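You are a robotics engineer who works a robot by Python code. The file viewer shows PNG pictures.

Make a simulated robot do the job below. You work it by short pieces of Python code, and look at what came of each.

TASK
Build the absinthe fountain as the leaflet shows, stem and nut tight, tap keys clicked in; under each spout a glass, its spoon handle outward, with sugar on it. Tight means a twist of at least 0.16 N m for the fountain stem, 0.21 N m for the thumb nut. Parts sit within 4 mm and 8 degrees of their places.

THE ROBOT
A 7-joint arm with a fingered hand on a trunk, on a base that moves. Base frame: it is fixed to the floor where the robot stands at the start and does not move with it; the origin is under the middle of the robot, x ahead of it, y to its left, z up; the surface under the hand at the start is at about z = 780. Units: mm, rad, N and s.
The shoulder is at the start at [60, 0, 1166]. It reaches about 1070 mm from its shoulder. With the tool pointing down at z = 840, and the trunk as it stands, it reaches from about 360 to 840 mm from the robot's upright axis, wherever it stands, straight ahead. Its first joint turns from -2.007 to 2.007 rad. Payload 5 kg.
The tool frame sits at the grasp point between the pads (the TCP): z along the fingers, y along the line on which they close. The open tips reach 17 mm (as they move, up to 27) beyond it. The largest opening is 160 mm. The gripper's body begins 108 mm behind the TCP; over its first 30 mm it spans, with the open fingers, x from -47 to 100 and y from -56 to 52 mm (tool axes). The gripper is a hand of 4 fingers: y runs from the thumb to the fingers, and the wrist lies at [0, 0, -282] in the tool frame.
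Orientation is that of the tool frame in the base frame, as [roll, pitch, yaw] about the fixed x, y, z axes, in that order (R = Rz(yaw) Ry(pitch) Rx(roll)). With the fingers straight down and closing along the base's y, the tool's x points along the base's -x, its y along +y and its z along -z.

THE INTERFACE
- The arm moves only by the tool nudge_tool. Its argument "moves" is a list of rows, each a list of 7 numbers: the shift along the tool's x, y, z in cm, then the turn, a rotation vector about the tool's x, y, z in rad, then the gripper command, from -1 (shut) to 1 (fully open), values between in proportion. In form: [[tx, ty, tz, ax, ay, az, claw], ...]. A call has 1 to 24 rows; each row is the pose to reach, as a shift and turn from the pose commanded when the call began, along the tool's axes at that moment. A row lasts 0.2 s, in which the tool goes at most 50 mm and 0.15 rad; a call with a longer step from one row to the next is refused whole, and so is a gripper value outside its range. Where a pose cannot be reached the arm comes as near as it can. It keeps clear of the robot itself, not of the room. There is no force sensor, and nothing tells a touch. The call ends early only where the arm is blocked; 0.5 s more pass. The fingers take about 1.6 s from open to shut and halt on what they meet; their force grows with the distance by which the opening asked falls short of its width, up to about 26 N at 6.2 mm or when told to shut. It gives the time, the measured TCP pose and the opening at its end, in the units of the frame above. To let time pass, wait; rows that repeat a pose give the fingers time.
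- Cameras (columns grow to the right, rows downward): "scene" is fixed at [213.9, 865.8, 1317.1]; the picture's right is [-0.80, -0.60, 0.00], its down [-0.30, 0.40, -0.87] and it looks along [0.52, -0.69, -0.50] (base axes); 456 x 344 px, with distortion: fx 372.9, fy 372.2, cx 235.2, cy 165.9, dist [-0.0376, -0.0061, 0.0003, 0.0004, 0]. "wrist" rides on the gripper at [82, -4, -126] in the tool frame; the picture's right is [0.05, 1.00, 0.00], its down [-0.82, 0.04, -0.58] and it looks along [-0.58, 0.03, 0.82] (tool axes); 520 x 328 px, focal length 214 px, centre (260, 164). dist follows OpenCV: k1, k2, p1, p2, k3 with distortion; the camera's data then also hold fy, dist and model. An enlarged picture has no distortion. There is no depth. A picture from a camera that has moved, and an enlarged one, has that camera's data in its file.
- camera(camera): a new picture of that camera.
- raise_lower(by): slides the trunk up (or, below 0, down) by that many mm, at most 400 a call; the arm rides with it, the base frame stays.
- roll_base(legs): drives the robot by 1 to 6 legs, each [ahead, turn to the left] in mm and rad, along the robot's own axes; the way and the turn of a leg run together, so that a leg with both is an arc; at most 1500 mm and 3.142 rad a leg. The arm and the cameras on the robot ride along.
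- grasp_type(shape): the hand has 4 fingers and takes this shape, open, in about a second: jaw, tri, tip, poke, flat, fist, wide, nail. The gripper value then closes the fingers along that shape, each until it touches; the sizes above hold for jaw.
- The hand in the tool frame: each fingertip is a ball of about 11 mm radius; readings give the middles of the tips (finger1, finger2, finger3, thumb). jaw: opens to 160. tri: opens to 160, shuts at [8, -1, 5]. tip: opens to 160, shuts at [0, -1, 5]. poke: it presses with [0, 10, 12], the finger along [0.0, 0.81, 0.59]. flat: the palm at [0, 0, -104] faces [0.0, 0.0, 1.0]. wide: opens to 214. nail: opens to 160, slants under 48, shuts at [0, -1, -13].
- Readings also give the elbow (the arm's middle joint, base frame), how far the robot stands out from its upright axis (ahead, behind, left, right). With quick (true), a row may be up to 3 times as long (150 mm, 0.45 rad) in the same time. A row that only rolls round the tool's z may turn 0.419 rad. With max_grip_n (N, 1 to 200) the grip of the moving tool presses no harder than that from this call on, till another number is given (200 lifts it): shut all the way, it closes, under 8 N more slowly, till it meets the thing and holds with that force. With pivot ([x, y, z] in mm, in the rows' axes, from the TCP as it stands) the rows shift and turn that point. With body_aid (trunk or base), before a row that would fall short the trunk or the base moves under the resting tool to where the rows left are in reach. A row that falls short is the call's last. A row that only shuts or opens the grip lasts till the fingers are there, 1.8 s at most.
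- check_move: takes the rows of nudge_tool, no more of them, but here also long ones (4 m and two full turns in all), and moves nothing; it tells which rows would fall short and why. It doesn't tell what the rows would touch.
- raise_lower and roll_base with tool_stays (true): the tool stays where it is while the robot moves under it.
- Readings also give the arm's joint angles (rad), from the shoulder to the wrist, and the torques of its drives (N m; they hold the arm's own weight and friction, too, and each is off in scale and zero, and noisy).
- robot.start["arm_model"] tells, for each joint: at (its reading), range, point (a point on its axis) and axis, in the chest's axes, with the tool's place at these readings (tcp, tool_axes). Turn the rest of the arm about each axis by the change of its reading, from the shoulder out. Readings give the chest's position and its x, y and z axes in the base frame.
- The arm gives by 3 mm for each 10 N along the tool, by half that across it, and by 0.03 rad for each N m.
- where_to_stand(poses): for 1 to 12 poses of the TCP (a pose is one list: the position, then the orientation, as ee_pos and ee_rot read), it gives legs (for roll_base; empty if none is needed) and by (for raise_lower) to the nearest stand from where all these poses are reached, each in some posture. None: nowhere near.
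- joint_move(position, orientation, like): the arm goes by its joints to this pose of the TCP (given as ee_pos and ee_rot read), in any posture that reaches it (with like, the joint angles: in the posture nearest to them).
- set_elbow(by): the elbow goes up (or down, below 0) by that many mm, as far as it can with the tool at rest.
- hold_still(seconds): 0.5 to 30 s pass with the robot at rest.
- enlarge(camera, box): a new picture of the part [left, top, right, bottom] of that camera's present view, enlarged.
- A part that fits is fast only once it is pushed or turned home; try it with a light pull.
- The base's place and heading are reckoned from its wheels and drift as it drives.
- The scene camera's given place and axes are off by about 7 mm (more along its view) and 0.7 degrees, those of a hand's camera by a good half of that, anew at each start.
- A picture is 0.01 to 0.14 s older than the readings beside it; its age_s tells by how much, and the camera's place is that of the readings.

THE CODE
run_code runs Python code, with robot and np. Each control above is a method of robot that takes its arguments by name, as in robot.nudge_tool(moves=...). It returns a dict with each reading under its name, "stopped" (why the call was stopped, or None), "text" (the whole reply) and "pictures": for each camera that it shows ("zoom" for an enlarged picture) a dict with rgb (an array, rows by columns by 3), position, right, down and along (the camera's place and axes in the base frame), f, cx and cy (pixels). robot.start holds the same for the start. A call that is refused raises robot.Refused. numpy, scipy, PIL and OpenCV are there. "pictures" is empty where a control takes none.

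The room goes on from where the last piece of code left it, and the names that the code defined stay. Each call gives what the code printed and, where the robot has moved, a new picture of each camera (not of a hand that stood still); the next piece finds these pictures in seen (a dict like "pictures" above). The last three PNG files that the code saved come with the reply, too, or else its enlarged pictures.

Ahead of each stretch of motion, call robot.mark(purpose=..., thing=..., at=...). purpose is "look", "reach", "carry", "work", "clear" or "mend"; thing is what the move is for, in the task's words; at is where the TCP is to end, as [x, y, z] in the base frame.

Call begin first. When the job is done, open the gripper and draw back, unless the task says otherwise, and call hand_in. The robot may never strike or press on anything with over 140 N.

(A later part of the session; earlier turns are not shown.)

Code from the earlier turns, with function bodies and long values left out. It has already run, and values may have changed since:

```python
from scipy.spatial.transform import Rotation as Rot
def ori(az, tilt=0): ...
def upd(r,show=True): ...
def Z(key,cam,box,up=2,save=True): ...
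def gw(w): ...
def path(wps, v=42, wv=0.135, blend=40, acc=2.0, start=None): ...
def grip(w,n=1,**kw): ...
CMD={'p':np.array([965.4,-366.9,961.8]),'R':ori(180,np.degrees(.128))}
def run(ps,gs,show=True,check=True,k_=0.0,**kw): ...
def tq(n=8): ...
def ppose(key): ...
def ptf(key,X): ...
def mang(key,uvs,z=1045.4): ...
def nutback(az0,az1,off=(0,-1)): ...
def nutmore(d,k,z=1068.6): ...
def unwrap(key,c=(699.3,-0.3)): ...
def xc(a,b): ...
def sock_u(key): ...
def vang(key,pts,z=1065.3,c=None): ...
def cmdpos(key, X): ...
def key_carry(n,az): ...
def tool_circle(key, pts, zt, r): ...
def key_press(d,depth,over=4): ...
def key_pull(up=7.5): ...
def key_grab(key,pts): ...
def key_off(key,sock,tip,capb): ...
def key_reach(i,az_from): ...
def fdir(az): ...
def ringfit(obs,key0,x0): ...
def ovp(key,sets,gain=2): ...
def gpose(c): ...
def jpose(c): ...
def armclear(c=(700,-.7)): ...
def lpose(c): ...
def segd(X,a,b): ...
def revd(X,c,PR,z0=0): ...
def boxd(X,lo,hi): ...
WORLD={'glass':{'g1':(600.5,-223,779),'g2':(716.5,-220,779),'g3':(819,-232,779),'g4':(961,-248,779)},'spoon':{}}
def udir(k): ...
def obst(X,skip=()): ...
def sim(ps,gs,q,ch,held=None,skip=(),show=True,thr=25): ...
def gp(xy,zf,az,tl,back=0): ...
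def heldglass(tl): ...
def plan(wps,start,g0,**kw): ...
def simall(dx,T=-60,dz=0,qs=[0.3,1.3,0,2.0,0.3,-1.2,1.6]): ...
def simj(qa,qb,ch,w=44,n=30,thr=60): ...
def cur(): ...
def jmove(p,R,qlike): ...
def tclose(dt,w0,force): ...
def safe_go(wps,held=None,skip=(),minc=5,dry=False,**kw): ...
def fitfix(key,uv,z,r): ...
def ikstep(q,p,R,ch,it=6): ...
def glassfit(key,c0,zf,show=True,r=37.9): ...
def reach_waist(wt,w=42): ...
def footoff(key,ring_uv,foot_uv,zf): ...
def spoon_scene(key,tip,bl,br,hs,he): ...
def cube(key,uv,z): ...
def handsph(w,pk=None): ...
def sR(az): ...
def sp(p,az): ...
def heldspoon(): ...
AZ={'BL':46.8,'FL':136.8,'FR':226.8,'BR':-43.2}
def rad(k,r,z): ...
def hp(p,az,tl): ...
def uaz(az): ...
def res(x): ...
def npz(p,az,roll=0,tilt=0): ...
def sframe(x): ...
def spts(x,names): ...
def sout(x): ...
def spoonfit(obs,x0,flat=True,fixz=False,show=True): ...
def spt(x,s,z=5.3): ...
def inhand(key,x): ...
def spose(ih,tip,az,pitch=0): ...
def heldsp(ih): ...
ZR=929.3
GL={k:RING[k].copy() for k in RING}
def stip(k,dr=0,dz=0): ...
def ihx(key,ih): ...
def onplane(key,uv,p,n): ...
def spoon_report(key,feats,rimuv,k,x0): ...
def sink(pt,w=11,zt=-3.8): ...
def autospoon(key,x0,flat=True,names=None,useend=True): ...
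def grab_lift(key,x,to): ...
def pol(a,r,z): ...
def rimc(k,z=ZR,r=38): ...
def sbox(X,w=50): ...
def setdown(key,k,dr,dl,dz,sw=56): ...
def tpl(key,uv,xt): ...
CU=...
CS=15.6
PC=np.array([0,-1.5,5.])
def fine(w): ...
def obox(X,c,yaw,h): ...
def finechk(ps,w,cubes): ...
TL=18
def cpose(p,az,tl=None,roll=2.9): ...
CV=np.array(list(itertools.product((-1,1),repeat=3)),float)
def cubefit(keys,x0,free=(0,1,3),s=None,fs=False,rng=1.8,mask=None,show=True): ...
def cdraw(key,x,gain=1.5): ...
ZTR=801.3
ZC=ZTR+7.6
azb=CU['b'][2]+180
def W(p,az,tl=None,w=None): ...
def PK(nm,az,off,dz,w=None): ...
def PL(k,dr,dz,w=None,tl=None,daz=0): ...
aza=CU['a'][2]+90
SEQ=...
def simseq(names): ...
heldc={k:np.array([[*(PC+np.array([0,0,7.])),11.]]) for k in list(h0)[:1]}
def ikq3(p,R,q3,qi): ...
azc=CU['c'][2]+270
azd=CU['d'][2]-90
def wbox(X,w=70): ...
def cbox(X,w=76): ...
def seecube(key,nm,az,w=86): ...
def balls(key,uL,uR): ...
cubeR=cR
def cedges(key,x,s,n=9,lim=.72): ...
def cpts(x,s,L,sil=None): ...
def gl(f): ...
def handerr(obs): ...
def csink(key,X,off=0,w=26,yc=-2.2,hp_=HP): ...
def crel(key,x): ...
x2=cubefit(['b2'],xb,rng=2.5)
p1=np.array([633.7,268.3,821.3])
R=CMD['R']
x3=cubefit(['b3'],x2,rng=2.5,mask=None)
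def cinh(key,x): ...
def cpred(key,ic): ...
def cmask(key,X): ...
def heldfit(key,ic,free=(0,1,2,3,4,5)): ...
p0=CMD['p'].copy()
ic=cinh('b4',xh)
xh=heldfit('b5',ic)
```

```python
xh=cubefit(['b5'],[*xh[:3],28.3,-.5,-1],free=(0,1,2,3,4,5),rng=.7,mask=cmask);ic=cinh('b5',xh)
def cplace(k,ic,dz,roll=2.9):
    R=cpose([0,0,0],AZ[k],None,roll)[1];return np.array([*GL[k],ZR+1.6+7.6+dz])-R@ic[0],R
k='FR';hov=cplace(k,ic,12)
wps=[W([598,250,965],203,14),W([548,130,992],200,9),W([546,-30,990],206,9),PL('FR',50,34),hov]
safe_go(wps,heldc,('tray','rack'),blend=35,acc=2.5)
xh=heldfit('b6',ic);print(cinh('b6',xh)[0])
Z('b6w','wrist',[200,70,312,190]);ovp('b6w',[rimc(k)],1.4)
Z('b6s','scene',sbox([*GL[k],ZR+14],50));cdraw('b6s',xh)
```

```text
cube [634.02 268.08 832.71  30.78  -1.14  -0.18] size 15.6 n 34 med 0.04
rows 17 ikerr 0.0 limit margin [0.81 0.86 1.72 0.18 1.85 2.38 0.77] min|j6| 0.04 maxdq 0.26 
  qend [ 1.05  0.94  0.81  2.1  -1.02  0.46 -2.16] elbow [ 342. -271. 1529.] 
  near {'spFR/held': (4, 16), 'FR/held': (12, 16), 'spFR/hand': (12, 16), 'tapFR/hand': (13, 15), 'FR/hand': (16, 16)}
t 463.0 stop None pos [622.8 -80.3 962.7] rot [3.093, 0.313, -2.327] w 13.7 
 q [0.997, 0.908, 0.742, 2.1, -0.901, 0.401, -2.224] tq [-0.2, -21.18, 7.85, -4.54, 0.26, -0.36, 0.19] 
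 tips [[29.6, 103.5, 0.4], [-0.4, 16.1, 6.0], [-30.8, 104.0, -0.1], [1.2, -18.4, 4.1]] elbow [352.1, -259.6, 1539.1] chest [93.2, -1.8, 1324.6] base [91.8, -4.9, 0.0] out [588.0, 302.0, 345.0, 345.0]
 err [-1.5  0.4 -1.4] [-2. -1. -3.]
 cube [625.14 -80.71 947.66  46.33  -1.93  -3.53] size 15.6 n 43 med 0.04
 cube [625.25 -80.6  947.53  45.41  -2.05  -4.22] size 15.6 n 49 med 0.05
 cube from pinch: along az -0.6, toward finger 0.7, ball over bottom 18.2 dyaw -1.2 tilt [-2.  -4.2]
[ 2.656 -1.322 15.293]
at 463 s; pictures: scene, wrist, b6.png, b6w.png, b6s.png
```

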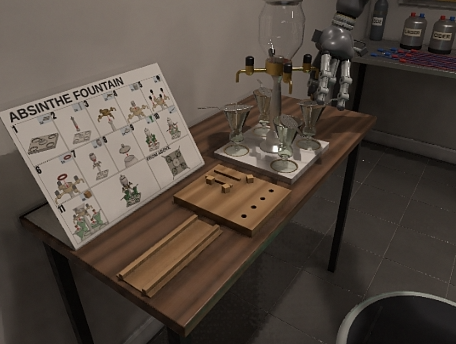

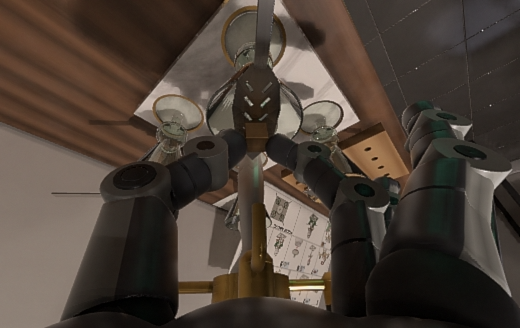

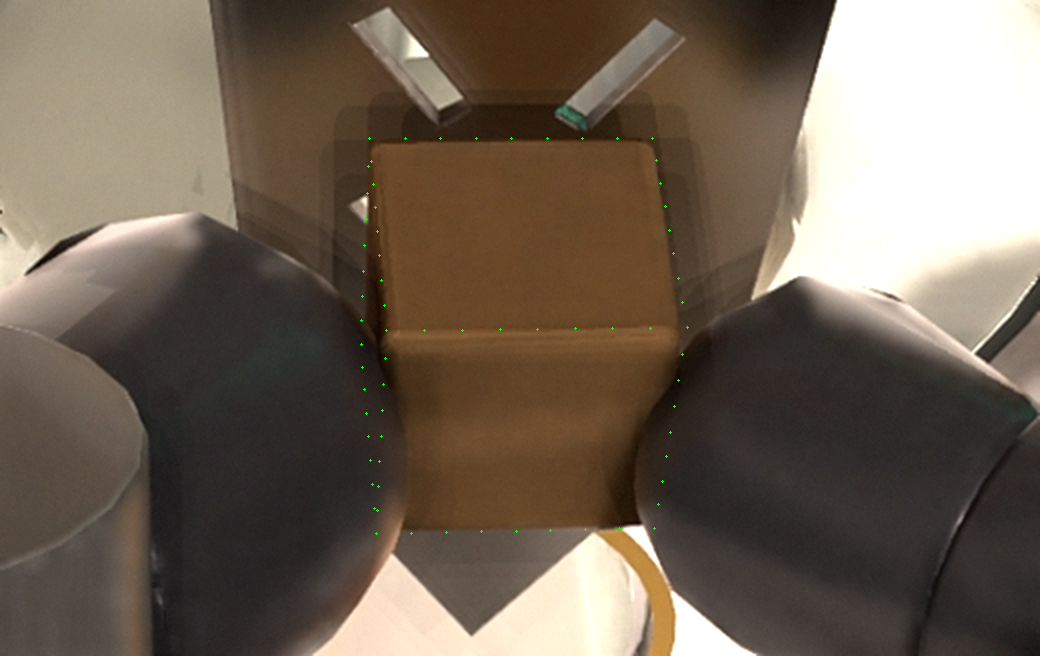

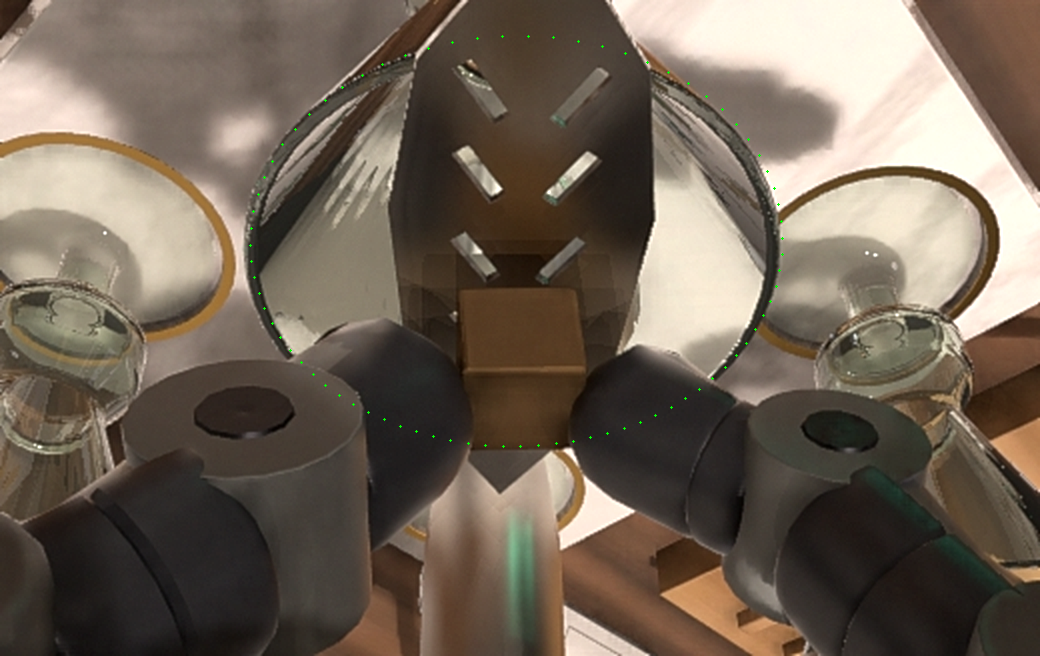

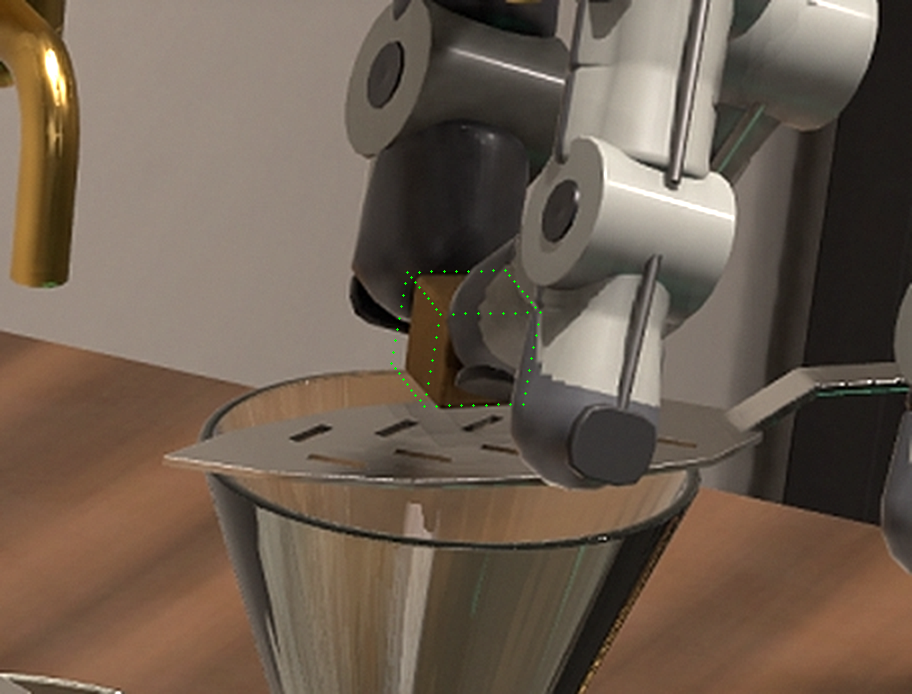

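```python
u=np.r_[uaz(AZ[k]),0];n=np.array([-u[1],u[0],0])
cw=fitfix('b6w',[(245,250),(780,250),(290,355),(715,375),(410,53),(652,68),(300,118),(745,140)],ZR,38);print('wrist rim',cw,(xh[:3]-cw[:3])@np.c_[u,n])
cs=fitfix('b6s',[(199,440),(700,480),(500,546),(400,536),(290,508),(330,375),(640,530)],ZR,38);print('scene rim',cs)
G3=np.r_[GL[k],ZR]
print('scene spoon tip',(onplane('b6s',(164,460),G3,n)-G3)@np.c_[u,[0,0,1]],'base',(onplane('b6s',(735,420),G3,n)-G3)@np.c_[u,[0,0,1]])
for uv,l in(((440,407),-8),((405,372),8),((415,277),8)):
    print('cube corner',(onplane('b6s',uv,G3+l*n,n)-G3)@np.c_[u,[0,0,1]])
print('fit corners',(cpts(xh,CS,CV)-G3)@np.c_[u,n,[0,0,1]])
Z('b6z','scene',sbox([*GL[k],ZR+14],20));cdraw('b6z',xh,2)
```

```text
wrist rim [625.412 -80.747 929.3    38.   ] [ 0.001 -0.221]
scene rim [624.397 -78.551 929.3    38.   ]
scene spoon tip [-47.424   1.572] base [46.3    2.116]
cube corner [-6.481 10.528]
cube corner [-6.168 10.398]
cube corner [-6.273 25.833]
fit corners [[ 7.854  8.736 10.955]
 [ 8.369  7.605 26.105]
 [ 7.424 -7.215  9.779]
 [ 7.938 -8.346 24.928]
 [-8.131  9.125 11.527]
 [-7.616  7.994 26.676]
 [-8.561 -6.826 10.35 ]
 [-8.047 -7.957 25.5  ]]
at 463 s; pictures: b6z.png
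```

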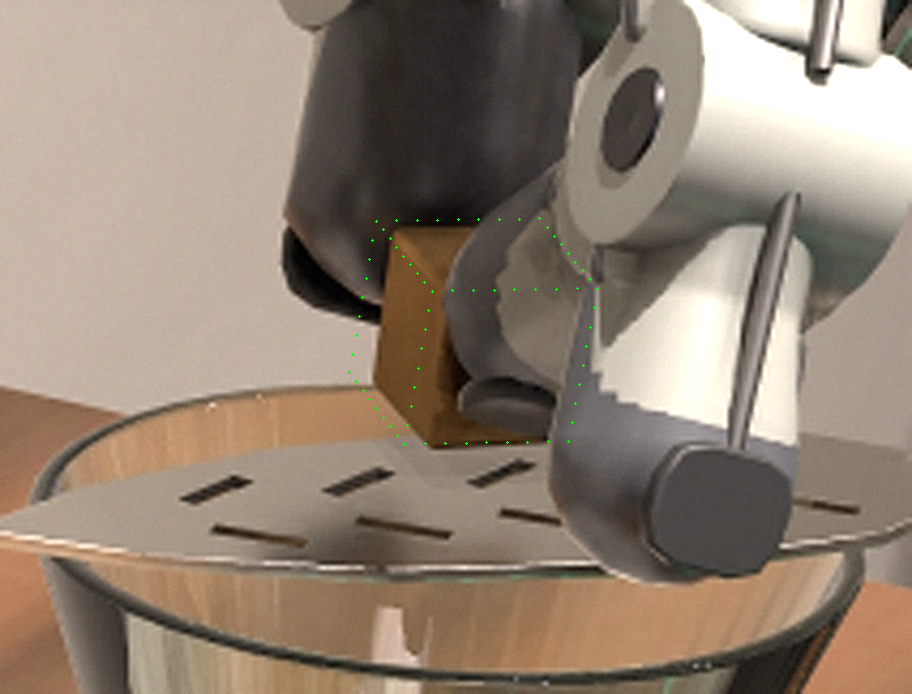

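```python
def cset(k,dr,dl,dz):
    u=np.r_[uaz(AZ[k]),0];n=np.array([-u[1],u[0],0]);p0=CMD['p'].copy();R=CMD['R'];dxy=dr*u+dl*n
    robot.mark(purpose='carry',thing='sugar cube',at=(p0+dxy+[0,0,-dz]).tolist())
    run([(p0+dxy*min(1,2*f)+np.array([0,0,-dz*f]),R) for f in (.3,.7,.93,1)],[-1]*4)
ic=cinh('b6',xh)
cset(k,-0.9,0.2,8.3)
xh=heldfit('b7',ic);print(cinh('b7',xh)[0])
Z('b7z','scene',sbox([*GL[k],ZR+8],24));cdraw('b7z',xh,2)
```

```text
t 464.0 stop None pos [624.9 -80.5 956.3] rot [3.094, 0.313, -2.327] w 14.5 
 q [0.983, 0.92, 0.726, 2.093, -0.908, 0.387, -2.213] tq [-0.74, -19.99, 7.58, -3.9, 0.17, -0.39, 0.15] 
 tips [[30.5, 110.0, -4.4], [-0.4, 16.1, 6.0], [-29.9, 109.6, -4.7], [1.2, -18.4, 4.1]] elbow [355.3, -255.2, 1535.8] chest [93.4, -1.6, 1324.7] base [91.9, -4.9, 0.0] out [589.0, 302.0, 345.0, 345.0]
 err [-0.1 -0.3  0.5] [-3. -1. -3.]
 cube [626.91 -79.27 941.17  47.5   -1.7   -2.25] size 15.6 n 51 med 0.07
 cube [626.94 -79.49 941.31  45.84  -1.87  -3.23] size 15.6 n 50 med 0.07
 cube from pinch: along az -0.6, toward finger 0.6, ball over bottom 18.0 dyaw -0.8 tilt [-1.9 -3.2]
[ 2.698 -1.368 15.068]
at 464 s; pictures: scene, wrist, b7.png, b7z.png
```

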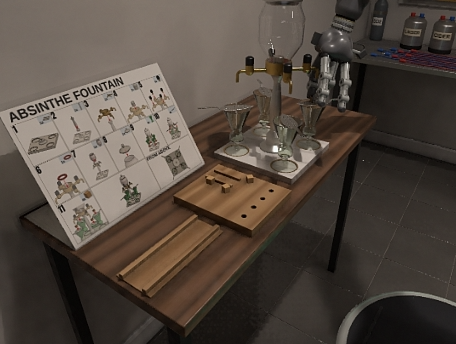

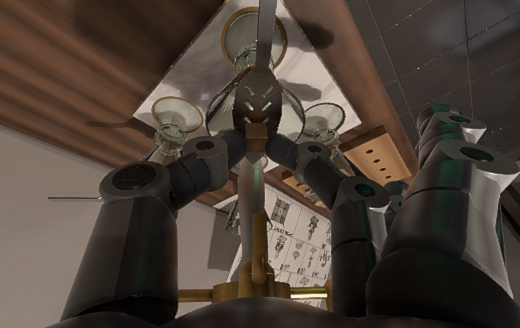

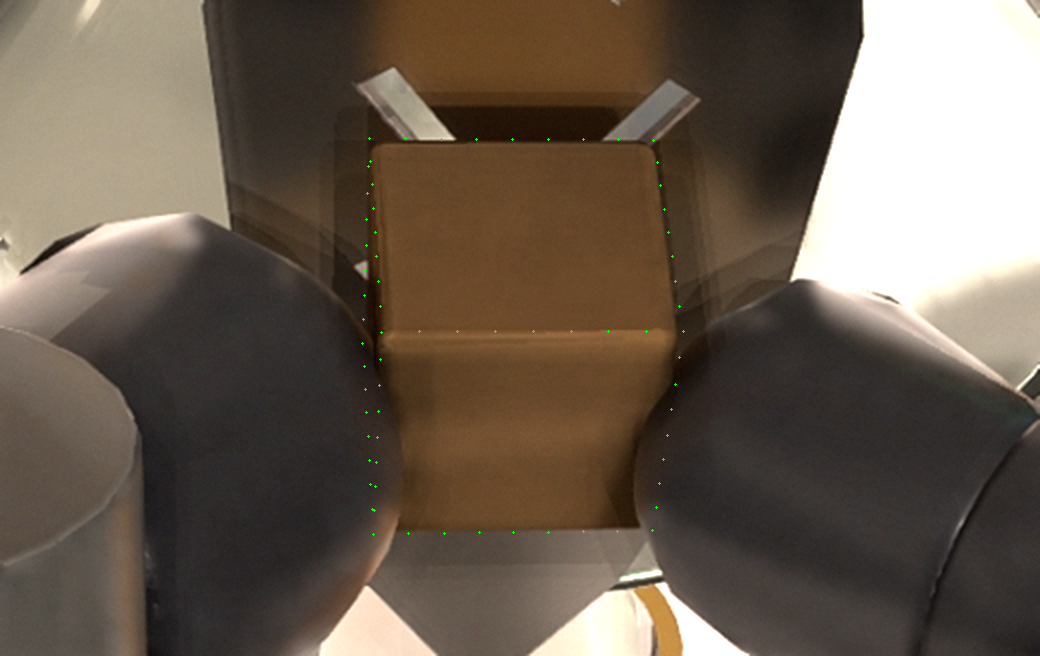

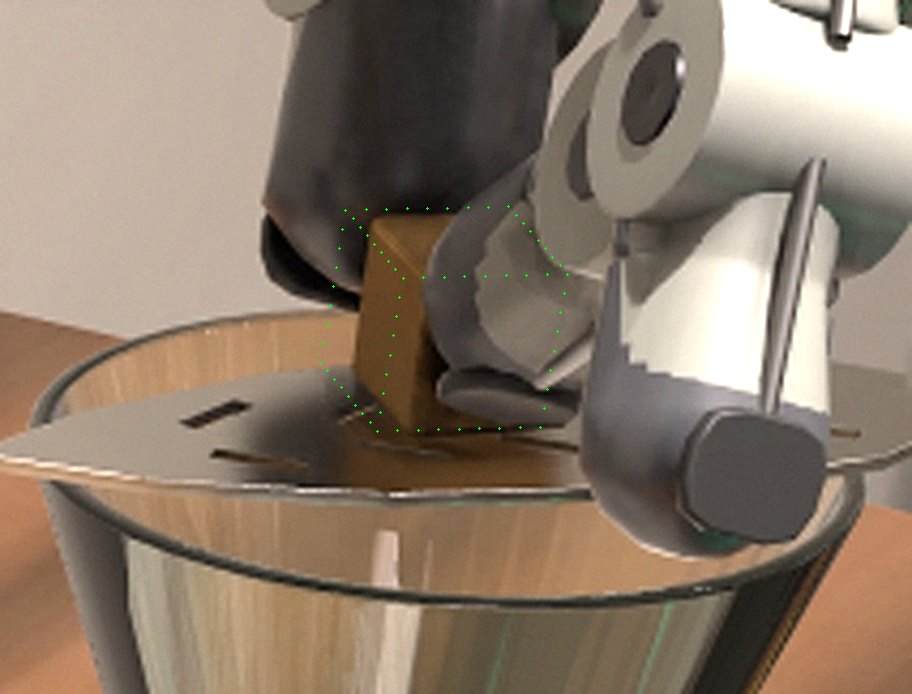

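```python
for uv,l in(((412,436),-7.8),((356,370),7.8),((370,217),7.8),((565,426),-7.8)):
    print('cube corner',(onplane('b7z',uv,G3+l*n,n)-G3)@np.c_[u,[0,0,1]])
print('slots',[(onplane('b7z',uv,G3+l*n,n)-G3)@np.c_[u,[0,0,1]] for uv,l in(((215,414),5.9),((258,459),-5.9))])
```

```text
cube corner [-7.473  4.051]
cube corner [-7.221  4.768]
cube corner [-7.524 19.792]
cube corner [7.52  4.065]
slots [array([-21.535,   2.033]), array([-21.586,   2.002])]
at 464 s; pictures: none, as the robot has not moved
```

```python
p1=CMD['p']+[0,0,-2.1];R=CMD['R']
robot.mark(purpose='carry',thing='sugar cube',at=p1.tolist())
run([(p1,R)]*2,[-1,-1],show=False)
robot.mark(purpose='clear',thing='sugar cube',at=p1.tolist())
grip(28,n=2)
Z('b8','wrist',[200,70,312,190]);Z('b8z','scene',sbox([*GL[k],ZR+8],24))
x8=cubefit(['b8'],[*GL[k],ZR+1.6+7.6,AZ[k],0,0],rng=3);x8=cubefit(['b8'],x8,rng=1);cdraw('b8',x8)
```

```text
t 466.1 stop None pos [625.3 -80.9 953.7] rot [3.094, 0.313, -2.327] w 27.0 
 q [0.979, 0.923, 0.721, 2.091, -0.909, 0.382, -2.21] tq [-0.42, -20.45, 7.28, -3.73, 0.26, -0.32, 0.23] 
 tips [[30.2, 119.7, -9.6], [0.3, 23.5, 6.2], [-29.4, 123.9, -15.1], [0.1, -25.9, 4.5]] elbow [361.2, -257.0, 1535.3] chest [93.4, -1.6, 1324.7] base [91.9, -4.9, 0.0] out [592.0, 302.0, 345.0, 345.0]
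 cube [626.38 -79.1  938.5  226.49   0.     0.  ] size 15.6 n 62 med 0.22
 cube [626.38 -79.12 938.5  227.26   0.     0.  ] size 15.6 n 60 med 0.17
at 466 s; pictures: scene, wrist, b8z.png, b8.png
```

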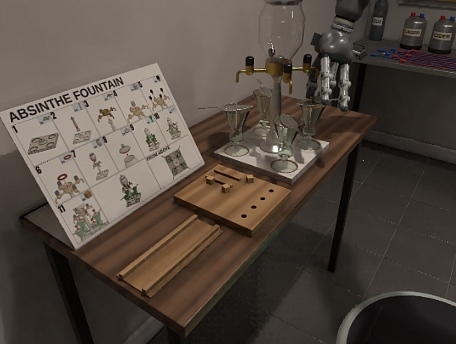

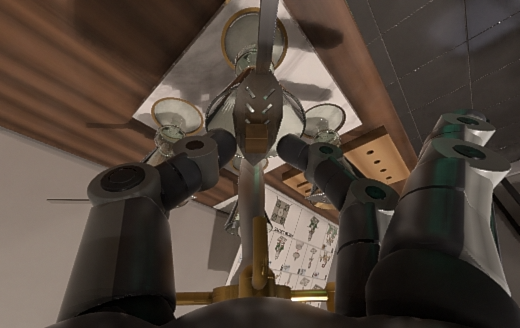

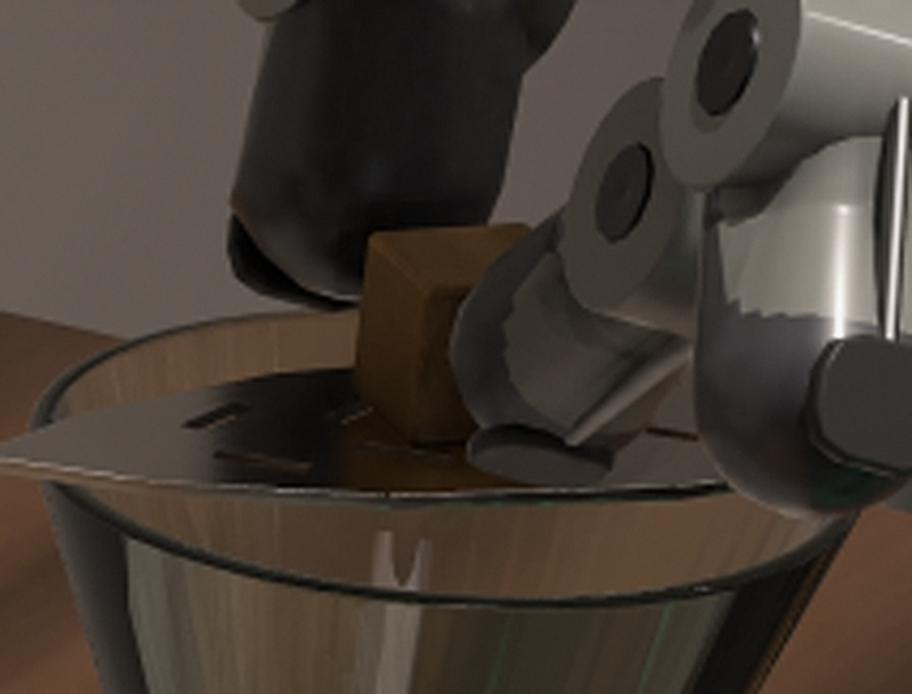

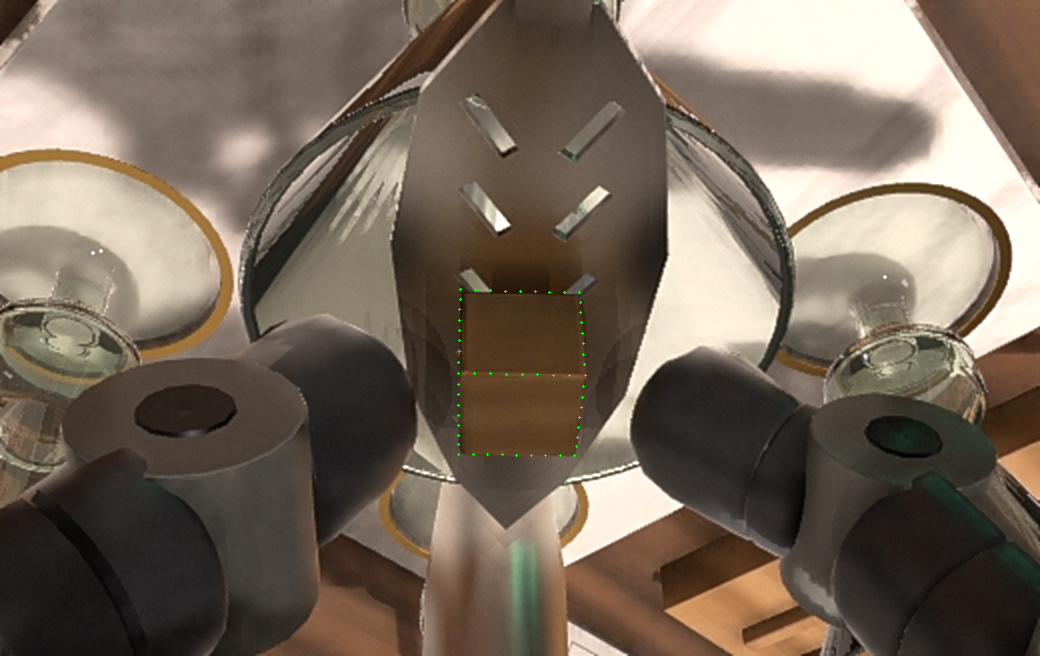

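```python
cw=fitfix('b8',[(239,275),(796,275),(252,335),(775,365),(415,86),(668,103),(300,150),(755,175),(430,476),(610,470)],ZR,38);print(cw,(x8[:3]-cw[:3])@np.c_[u,n])
def fine(w):
    S=[];h=(w-16.)/2
    for b,kn,r,rk,nw in(([0,17.3+h,6],[0,37.2+h,-10.7],11,10.7,4.5),([0,-22.3-h,4],[0,-33.5-h,-15.3],13,13,6)):
        b=np.array(b,float);kn=np.array(kn);d=(b-kn)/np.linalg.norm(b-kn);dor=np.array([0,d[2],-d[1]])*np.sign(b[1])
        for t in np.linspace(0,1,5): S.append([*(b+t*(kn-b)),r])
        for x in(-6,6): S.append([*(kn+[x,0,0]),rk])
        for x in(-nw,0,nw):
            for a in(-4,1,6.3*r/11): S.append([*(b+r*dor+a*d+[x,0,0]),1])
    for x in(30,-30):
        for c in([x,124,-14],[x,105,1]): S.append([*c,11])
    return np.array(S)
def cpose(p,az,tl=None,roll=0.5):
    R=ori(az,TL if tl is None else tl)@Rot.from_euler('x',-roll,degrees=True).as_matrix();return np.array(p,float)-R@PC,R
HP=15.0
for nm,az,offs,oth in(('c',azc,(-2,-3),'ad'),('a',aza,(0,),'d'),('d',azd,(-2,-3),'')):
    for off in offs:
        ps=cpose([*(CU[nm][:2]+off*uaz(az)),ZTR+HP],az);print(nm,off,finechk(ps,24,oth),finechk(ps,16,oth))
        S_=fine(16);print('   lowest pinch',(S_[:32,:3]@ps[1].T+ps[0])[:,2][[15,31]]-1-ZTR)
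```

```text
[625.024 -80.303 929.3    38.   ] [-1.795  0.179]
c -2 {'tray': (-0.6, 33), 'R1': (-0.5, 16), 'd': (5.6, 23)} {'tray': (-0.6, 33), 'R1': (0.6, 16), 'd': (9.2, 23)}
   lowest pinch [-0.032  0.532]
c -3 {'tray': (-0.6, 33), 'R1': (0.2, 16), 'd': (5.1, 23)} {'tray': (-0.6, 33), 'R1': (1.3, 16), 'd': (8.8, 23)}
   lowest pinch [-0.032  0.532]
a 0 {'tray': (0.0, 15), 'R2': (13.8, 0)} {'tray': (-0.0, 15), 'R2': (12.1, 0)}
   lowest pinch [-0.032  0.532]
d -2 {'tray': (-0.6, 33), 'R1': (1.8, 0)} {'tray': (-0.6, 33), 'R1': (2.0, 0)}
   lowest pinch [-0.032  0.532]
d -3 {'tray': (-0.6, 33), 'R1': (2.6, 0)} {'tray': (-0.6, 33), 'R1': (2.8, 0)}
   lowest pinch [-0.032  0.532]
at 466 s; pictures: none, as the robot has not moved
```

```python
def cpose(p,az,tl=None,roll=1.3):
    R=ori(az,TL if tl is None else tl)@Rot.from_euler('x',-roll,degrees=True).as_matrix();return np.array(p,float)-R@PC,R
WORLD['spoon']['cFR']=(np.r_[GL['FR'],936],np.r_[GL['FR'],942])
p0=CMD['p'].copy()
SEQ['FR>c']=([(p0+[-3,-3,14],CMD['R'],30),PL('FR',58,42,30,12),W([534,-30,992],210,7,28),W([540,135,994],212,7,26),W([635,300,965],238,14,26),W([669,291,875],azc,17,26),PK('c',azc,-3,18,26),PK('c',azc,-3,0,26)],0)
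SEQ['c>FL']=([PK('c',azc,-3,20),W([668,295,880],245,16),W([630,275,975],200,13),W([585,175,990],152,15),PL('FL',40,32),PL('FL',0,14),PL('FL',0,2)],1)
simseq(['FR>c','c>FL'])
```

```text
-- FR>c
rows 18 ikerr 0.0 limit margin [0.92 0.86 1.81 0.17 1.79 2.41 0.75] min|j6| 0.26 maxdq 0.27 
  qend [ 0.05  1.24  0.51  1.7  -1.08  0.26 -1.76] elbow [ 531.   -1. 1418.] 
  near {'spcFR/hand': (14, 0), 'FR/hand': (15, 0), 'spFR/hand': (19, 0), 'FL/hand': (21, 16)}
-- c>FL
rows 19 ikerr 0.0 limit margin [1.21 0.93 2.03 0.33 1.79 2.54 1.23] min|j6| 0.12 maxdq 0.17 
  qend [-0.64  0.75 -0.35  2.17 -0.44  0.12 -0.04] elbow [ 395.  162. 1581.] 
  near {'spFL/held': (-8, 18), 'FL/held': (0, 18), 'FL/hand': (4, 18), 'spFL/hand': (11, 18)}
at 466 s; pictures: none, as the robot has not moved
```

```python
w_=SEQ['FR>c'][0]
robot.mark(purpose='clear',thing='sugar cube',at=w_[1][0].tolist())
ps,gs=path(w_[:-1],start=(CMD['p'],CMD['R']),blend=35,acc=2.5)
i=int(np.argmin([np.linalg.norm(p_[0]-w_[1][0]) for p_ in ps]))+1;print(i,len(ps))
robot.mark(purpose='reach',thing='sugar cube',at=w_[-2][0].tolist())
safe_go(w_[:-1],None,('tray','rack'),blend=35,acc=2.5)
Z('c1','wrist',cbox([*CU['c'][:2],ZC],110))
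x0=[*CU['c'][:2],ZC,CU['c'][2],0,0];xb=cubefit(['c1'],x0,rng=3);xb=cubefit(['c1'],xb,rng=1.2);crel('c1',xb)
xf=cubefit(['c1'],xb,free=(0,1,2,3),rng=1.0);crel('c1',xf);cdraw('c1',xf)
Z('c1s','scene',sbox([*GL['FR'],ZR+8],50));
```

```text
3 18
rows 18 ikerr 0.0 limit margin [0.92 0.86 1.81 0.17 1.79 2.42 0.75] min|j6| 0.26 maxdq 0.27 
  qend [ 0.07  1.2   0.53  1.72 -1.07  0.28 -1.77] elbow [ 527.   -7. 1432.] 
  near {'FR/hand': (13, 0), 'spcFR/hand': (13, 0), 'spFR/hand': (18, 0), 'FL/hand': (21, 17), 'tapFL/hand': (22, 9)}
t 470.2 stop None pos [669.7 269.1 840.5] rot [3.117, 0.316, -1.931] w 26.0 
 q [0.089, 1.215, 0.557, 1.721, -1.108, 0.302, -1.766] tq [-1.11, -26.02, 7.45, -4.22, 0.01, -0.6, 0.18] 
 tips [[29.5, 124.6, -15.2], [0.3, 23.5, 6.2], [-29.4, 123.9, -15.1], [0.1, -25.9, 4.5]] elbow [529.2, -14.3, 1428.8] chest [93.4, -1.5, 1324.4] base [91.9, -4.9, 0.0] out [652.0, 302.0, 351.0, 345.0]
 err [ 1.7 -1.2  1.4] [2. 1. 3.]
 cube [669.74 270.14 808.9  -20.72   0.     0.  ] size 15.6 n 55 med 0.18
 cube [669.74 270.17 808.9  -20.78   0.     0.  ] size 15.6 n 55 med 0.18
 cube from pinch: along az 1.1, toward finger -0.5, ball over bottom 34.7 dyaw -0.3 tilt [0. 0.]
 cube [669.06 267.97 811.46 -21.87   0.     0.  ] size 15.6 n 55 med 0.06
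 cube from pinch: along az 3.4, toward finger -0.6, ball over bottom 32.1 dyaw -1.4 tilt [0. 0.]
at 470 s; pictures: scene, wrist, c1.png, c1s.png
```

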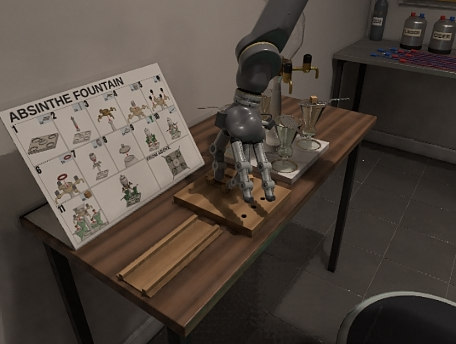

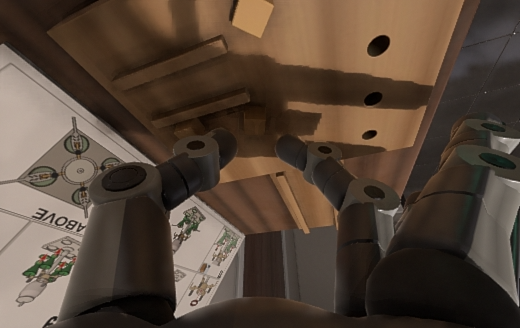

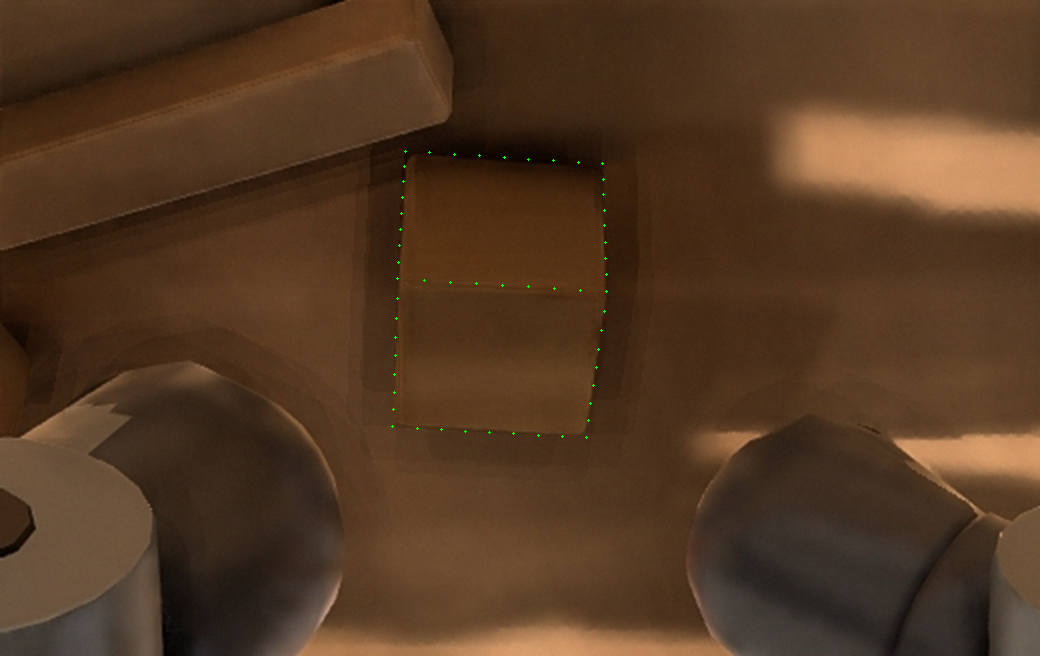

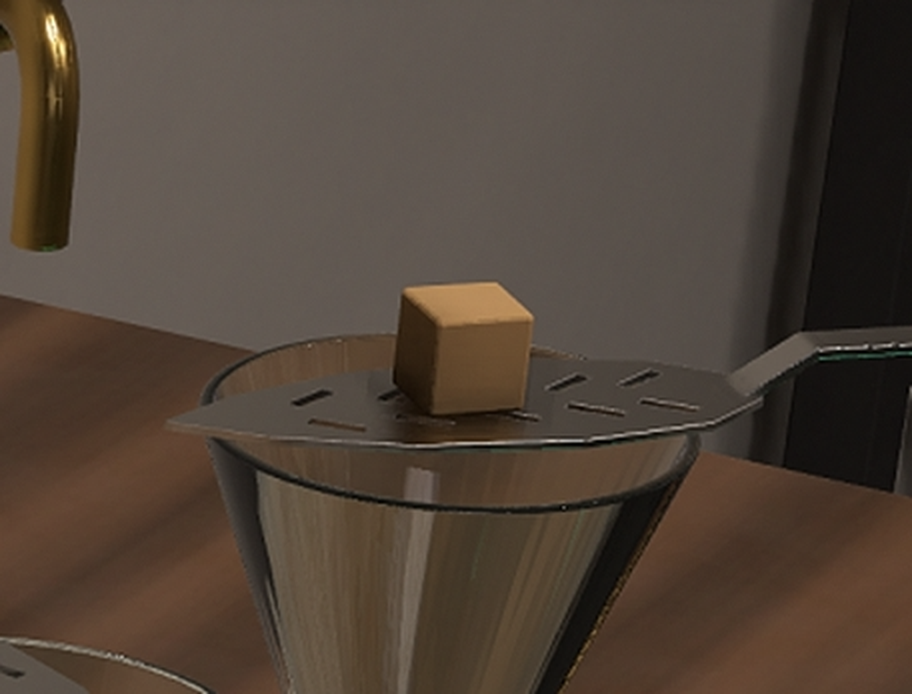

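```python
X=.25*xb+.75*xf
csink('c1',X,off=-3,w=26,yc=-2.6,hp_=15.0)
Z('c2','wrist',cbox([*CU['c'][:2],ZC],110))
x2=cubefit(['c2'],xb,rng=2.5);crel('c2',x2);x2f=cubefit(['c2'],x2,free=(0,1,2,3),rng=1.0);crel('c2',x2f);cdraw('c2',x2f,2)
```

```text
shift [ -0.413   0.289 -17.74 ]
t 471.4 stop None pos [668.5 269.  823.5] rot [3.123, 0.315, -1.928] w 26.1 
 q [0.065, 1.244, 0.527, 1.698, -1.117, 0.271, -1.742] tq [-0.81, -23.51, 6.48, -2.62, 0.17, -0.11, 0.12] 
 tips [[29.5, 124.6, -15.2], [0.3, 23.5, 6.2], [-29.4, 123.9, -15.1], [0.1, -25.9, 4.5]] elbow [533.9, -5.5, 1419.3] chest [93.1, -1.7, 1324.6] base [91.9, -4.9, 0.0] out [652.0, 302.0, 352.0, 345.0]
 err [ 1.  -1.6  2.2] [-1. -4.  5.]
 cube [670.49 268.44 808.9  -22.29   0.     0.  ] size 15.6 n 53 med 0.06
 cube from pinch: along az 3.0, toward finger -1.0, ball over bottom 16.6 dyaw -1.8 tilt [0. 0.]
 cube [670.31 267.94 809.44 -22.33   0.     0.  ] size 15.6 n 54 med 0.04
 cube from pinch: along az 3.5, toward finger -1.0, ball over bottom 16.0 dyaw -1.8 tilt [0. 0.]
at 471 s; pictures: scene, wrist, c2.png
```

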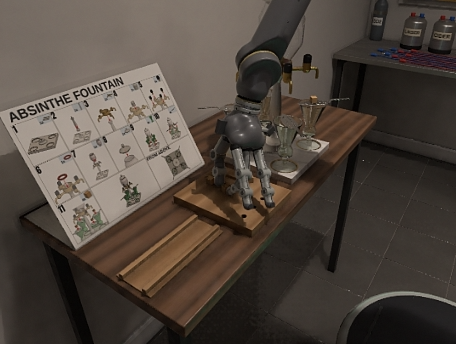

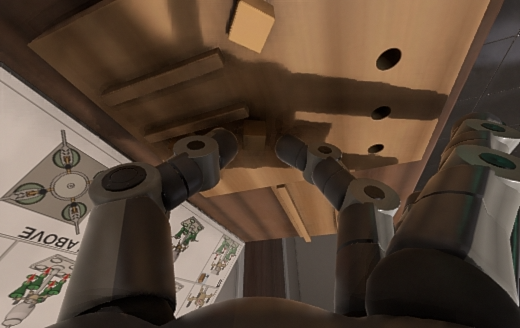

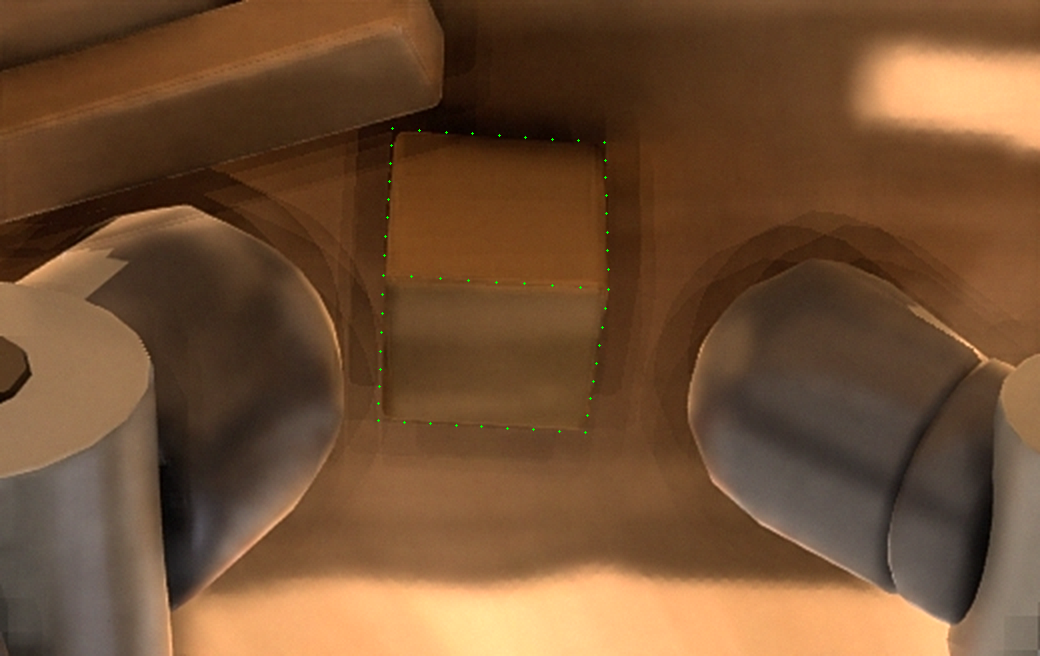

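```python
def cgrab(key,x,k):
    p1=CMD['p'].copy();R=CMD['R'];ic=cinh(key,x)
    robot.mark(purpose='reach',thing='sugar cube',at=p1.tolist())
    grip(0,max_grip_n=5)
    robot.mark(purpose='carry',thing='sugar cube',at=PL(k,0,0)[0].tolist())
    run([(p1+[0,0,z],R) for z in(3,10,18,25)],[-1]*4,max_grip_n=3)
    return (np.array([ic[0][0],-1.5,ic[0][2]+.5]),ic[1])
ic=cgrab('c2',x2f,'FL')
xh=heldfit('c3',ic);print(cinh('c3',xh)[0])
```

```text
t 472.7 stop None pos [670.4 270.3 822.3] rot [3.125, 0.316, -1.928] w 10.9 
 q [0.061, 1.241, 0.524, 1.698, -1.119, 0.269, -1.738] tq [-0.41, -22.63, 6.84, -2.14, 0.29, -0.07, 0.13] 
 tips [[30.0, 116.0, -8.1], [0.6, 16.4, 6.5], [-30.3, 116.2, -8.2], [-0.6, -18.4, 4.6]] elbow [530.5, -4.4, 1420.6] chest [93.2, -1.6, 1324.4] base [91.9, -4.9, 0.0] out [648.0, 302.0, 351.0, 345.0]
t 473.9 stop None pos [667.3 270.7 847.7] rot [3.118, 0.315, -1.93] w 9.7 
 q [0.089, 1.196, 0.559, 1.738, -1.107, 0.302, -1.759] tq [0.74, -24.7, 7.98, -4.36, 0.21, -0.43, 0.16] 
 tips [[30.3, 108.9, -3.1], [-0.6, 17.2, 6.8], [-30.2, 108.3, -3.4], [0.1, -19.1, 5.1]] elbow [526.3, -15.6, 1437.4] chest [93.3, -1.5, 1324.4] base [91.9, -4.9, 0.0] out [645.0, 302.0, 350.0, 345.0]
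 err [-0.2  0.1  1.4] [1. 1. 4.]
 cube [665.16 268.54 834.69 -21.39  -1.92   0.02] size 15.6 n 44 med 0.05
 cube [665.15 268.57 834.67 -21.27  -1.89   0.02] size 15.6 n 46 med 0.04
 cube from pinch: along az 3.6, toward finger 1.0, ball over bottom 16.1 dyaw -0.7 tilt [-1.9  0. ]
[ 6.111 -0.616 11.984]
at 474 s; pictures: scene, wrist, c3.png
```

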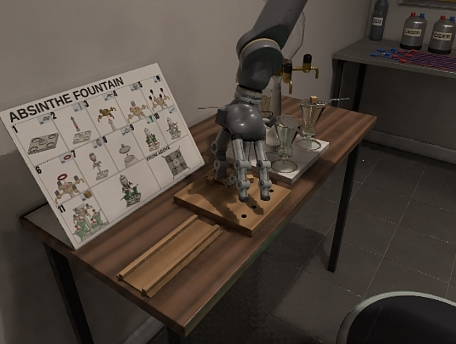

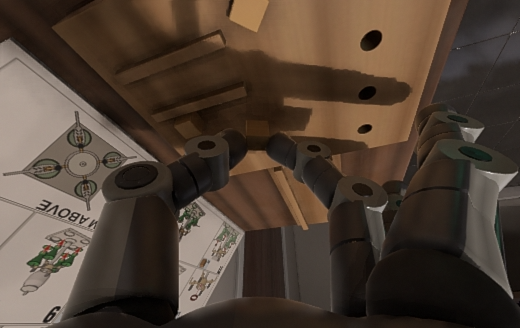

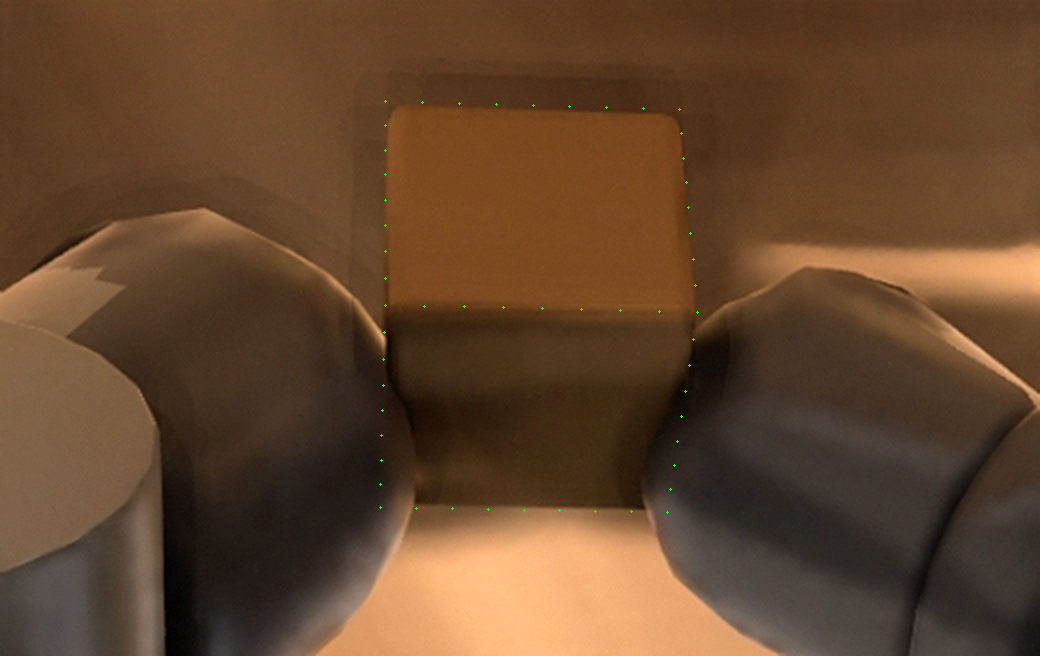

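```python
ic=cinh('c3',xh)
def cplace(k,ic,dz,roll=1.3):
    R=cpose([0,0,0],AZ[k],None,roll)[1];return np.array([*GL[k],ZR+1.6+7.6+dz])-R@ic[0],R
k='FL';hov=cplace(k,ic,10)
wps=[W([668,295,880],245,16),W([630,275,975],200,14),W([585,175,990],152,16),PL('FL',40,32),hov]
safe_go(wps,heldc,('tray','rack'),blend=35,acc=2.5)
xh=heldfit('c4',ic);print(cinh('c4',xh)[0])
Z('c4w','wrist',[200,70,312,190]);ovp('c4w',[rimc(k)],1.4)
Z('c4s','scene',sbox([*GL[k],ZR+14],50));cdraw('c4s',xh)
```

```text
rows 19 ikerr 0.0 limit margin [1.21 0.93 2.01 0.33 1.76 2.52 1.27] min|j6| 0.15 maxdq 0.18 
  qend [-0.62  0.72 -0.33  2.18 -0.51  0.15 -0.01] elbow [ 393.  152. 1590.] 
  near {'spFL/held': (2, 18), 'FL/held': (9, 18), 'spFL/hand': (10, 18), 'FL/hand': (14, 18), 'tapFL/hand': (15, 18)}
t 478.2 stop None pos [623.4  74.  962.5] rot [3.118, 0.316, 2.386] w 9.7 
 q [-0.616, 0.726, -0.333, 2.175, -0.508, 0.145, -0.01] tq [-0.68, -21.05, -3.45, -4.46, 0.09, -0.22, 0.19] 
 tips [[30.3, 108.9, -3.1], [-0.6, 17.2, 6.8], [-30.2, 108.3, -3.4], [0.1, -19.1, 5.1]] elbow [393.4, 154.2, 1590.5] chest [93.2, -1.5, 1324.4] base [91.9, -4.9, 0.0] out [642.0, 302.0, 345.0, 345.0]
 err [ 1.5 -0.1  0.7] [-1. -2. -1.]
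 cube [ 620.97   74.98  947.44 -134.44   -2.77    2.  ] size 15.6 n 44 med 0.04
 cube [ 621.     75.1   947.48 -133.71   -2.29    1.7 ] size 15.6 n 43 med 0.06
 cube from pinch: along az 2.6, toward finger 0.9, ball over bottom 17.2 dyaw -0.4 tilt [-2.3  1.7]
[ 5.492 -0.788 13.278]
at 478 s; pictures: scene, wrist, c4.png, c4w.png, c4s.png
```

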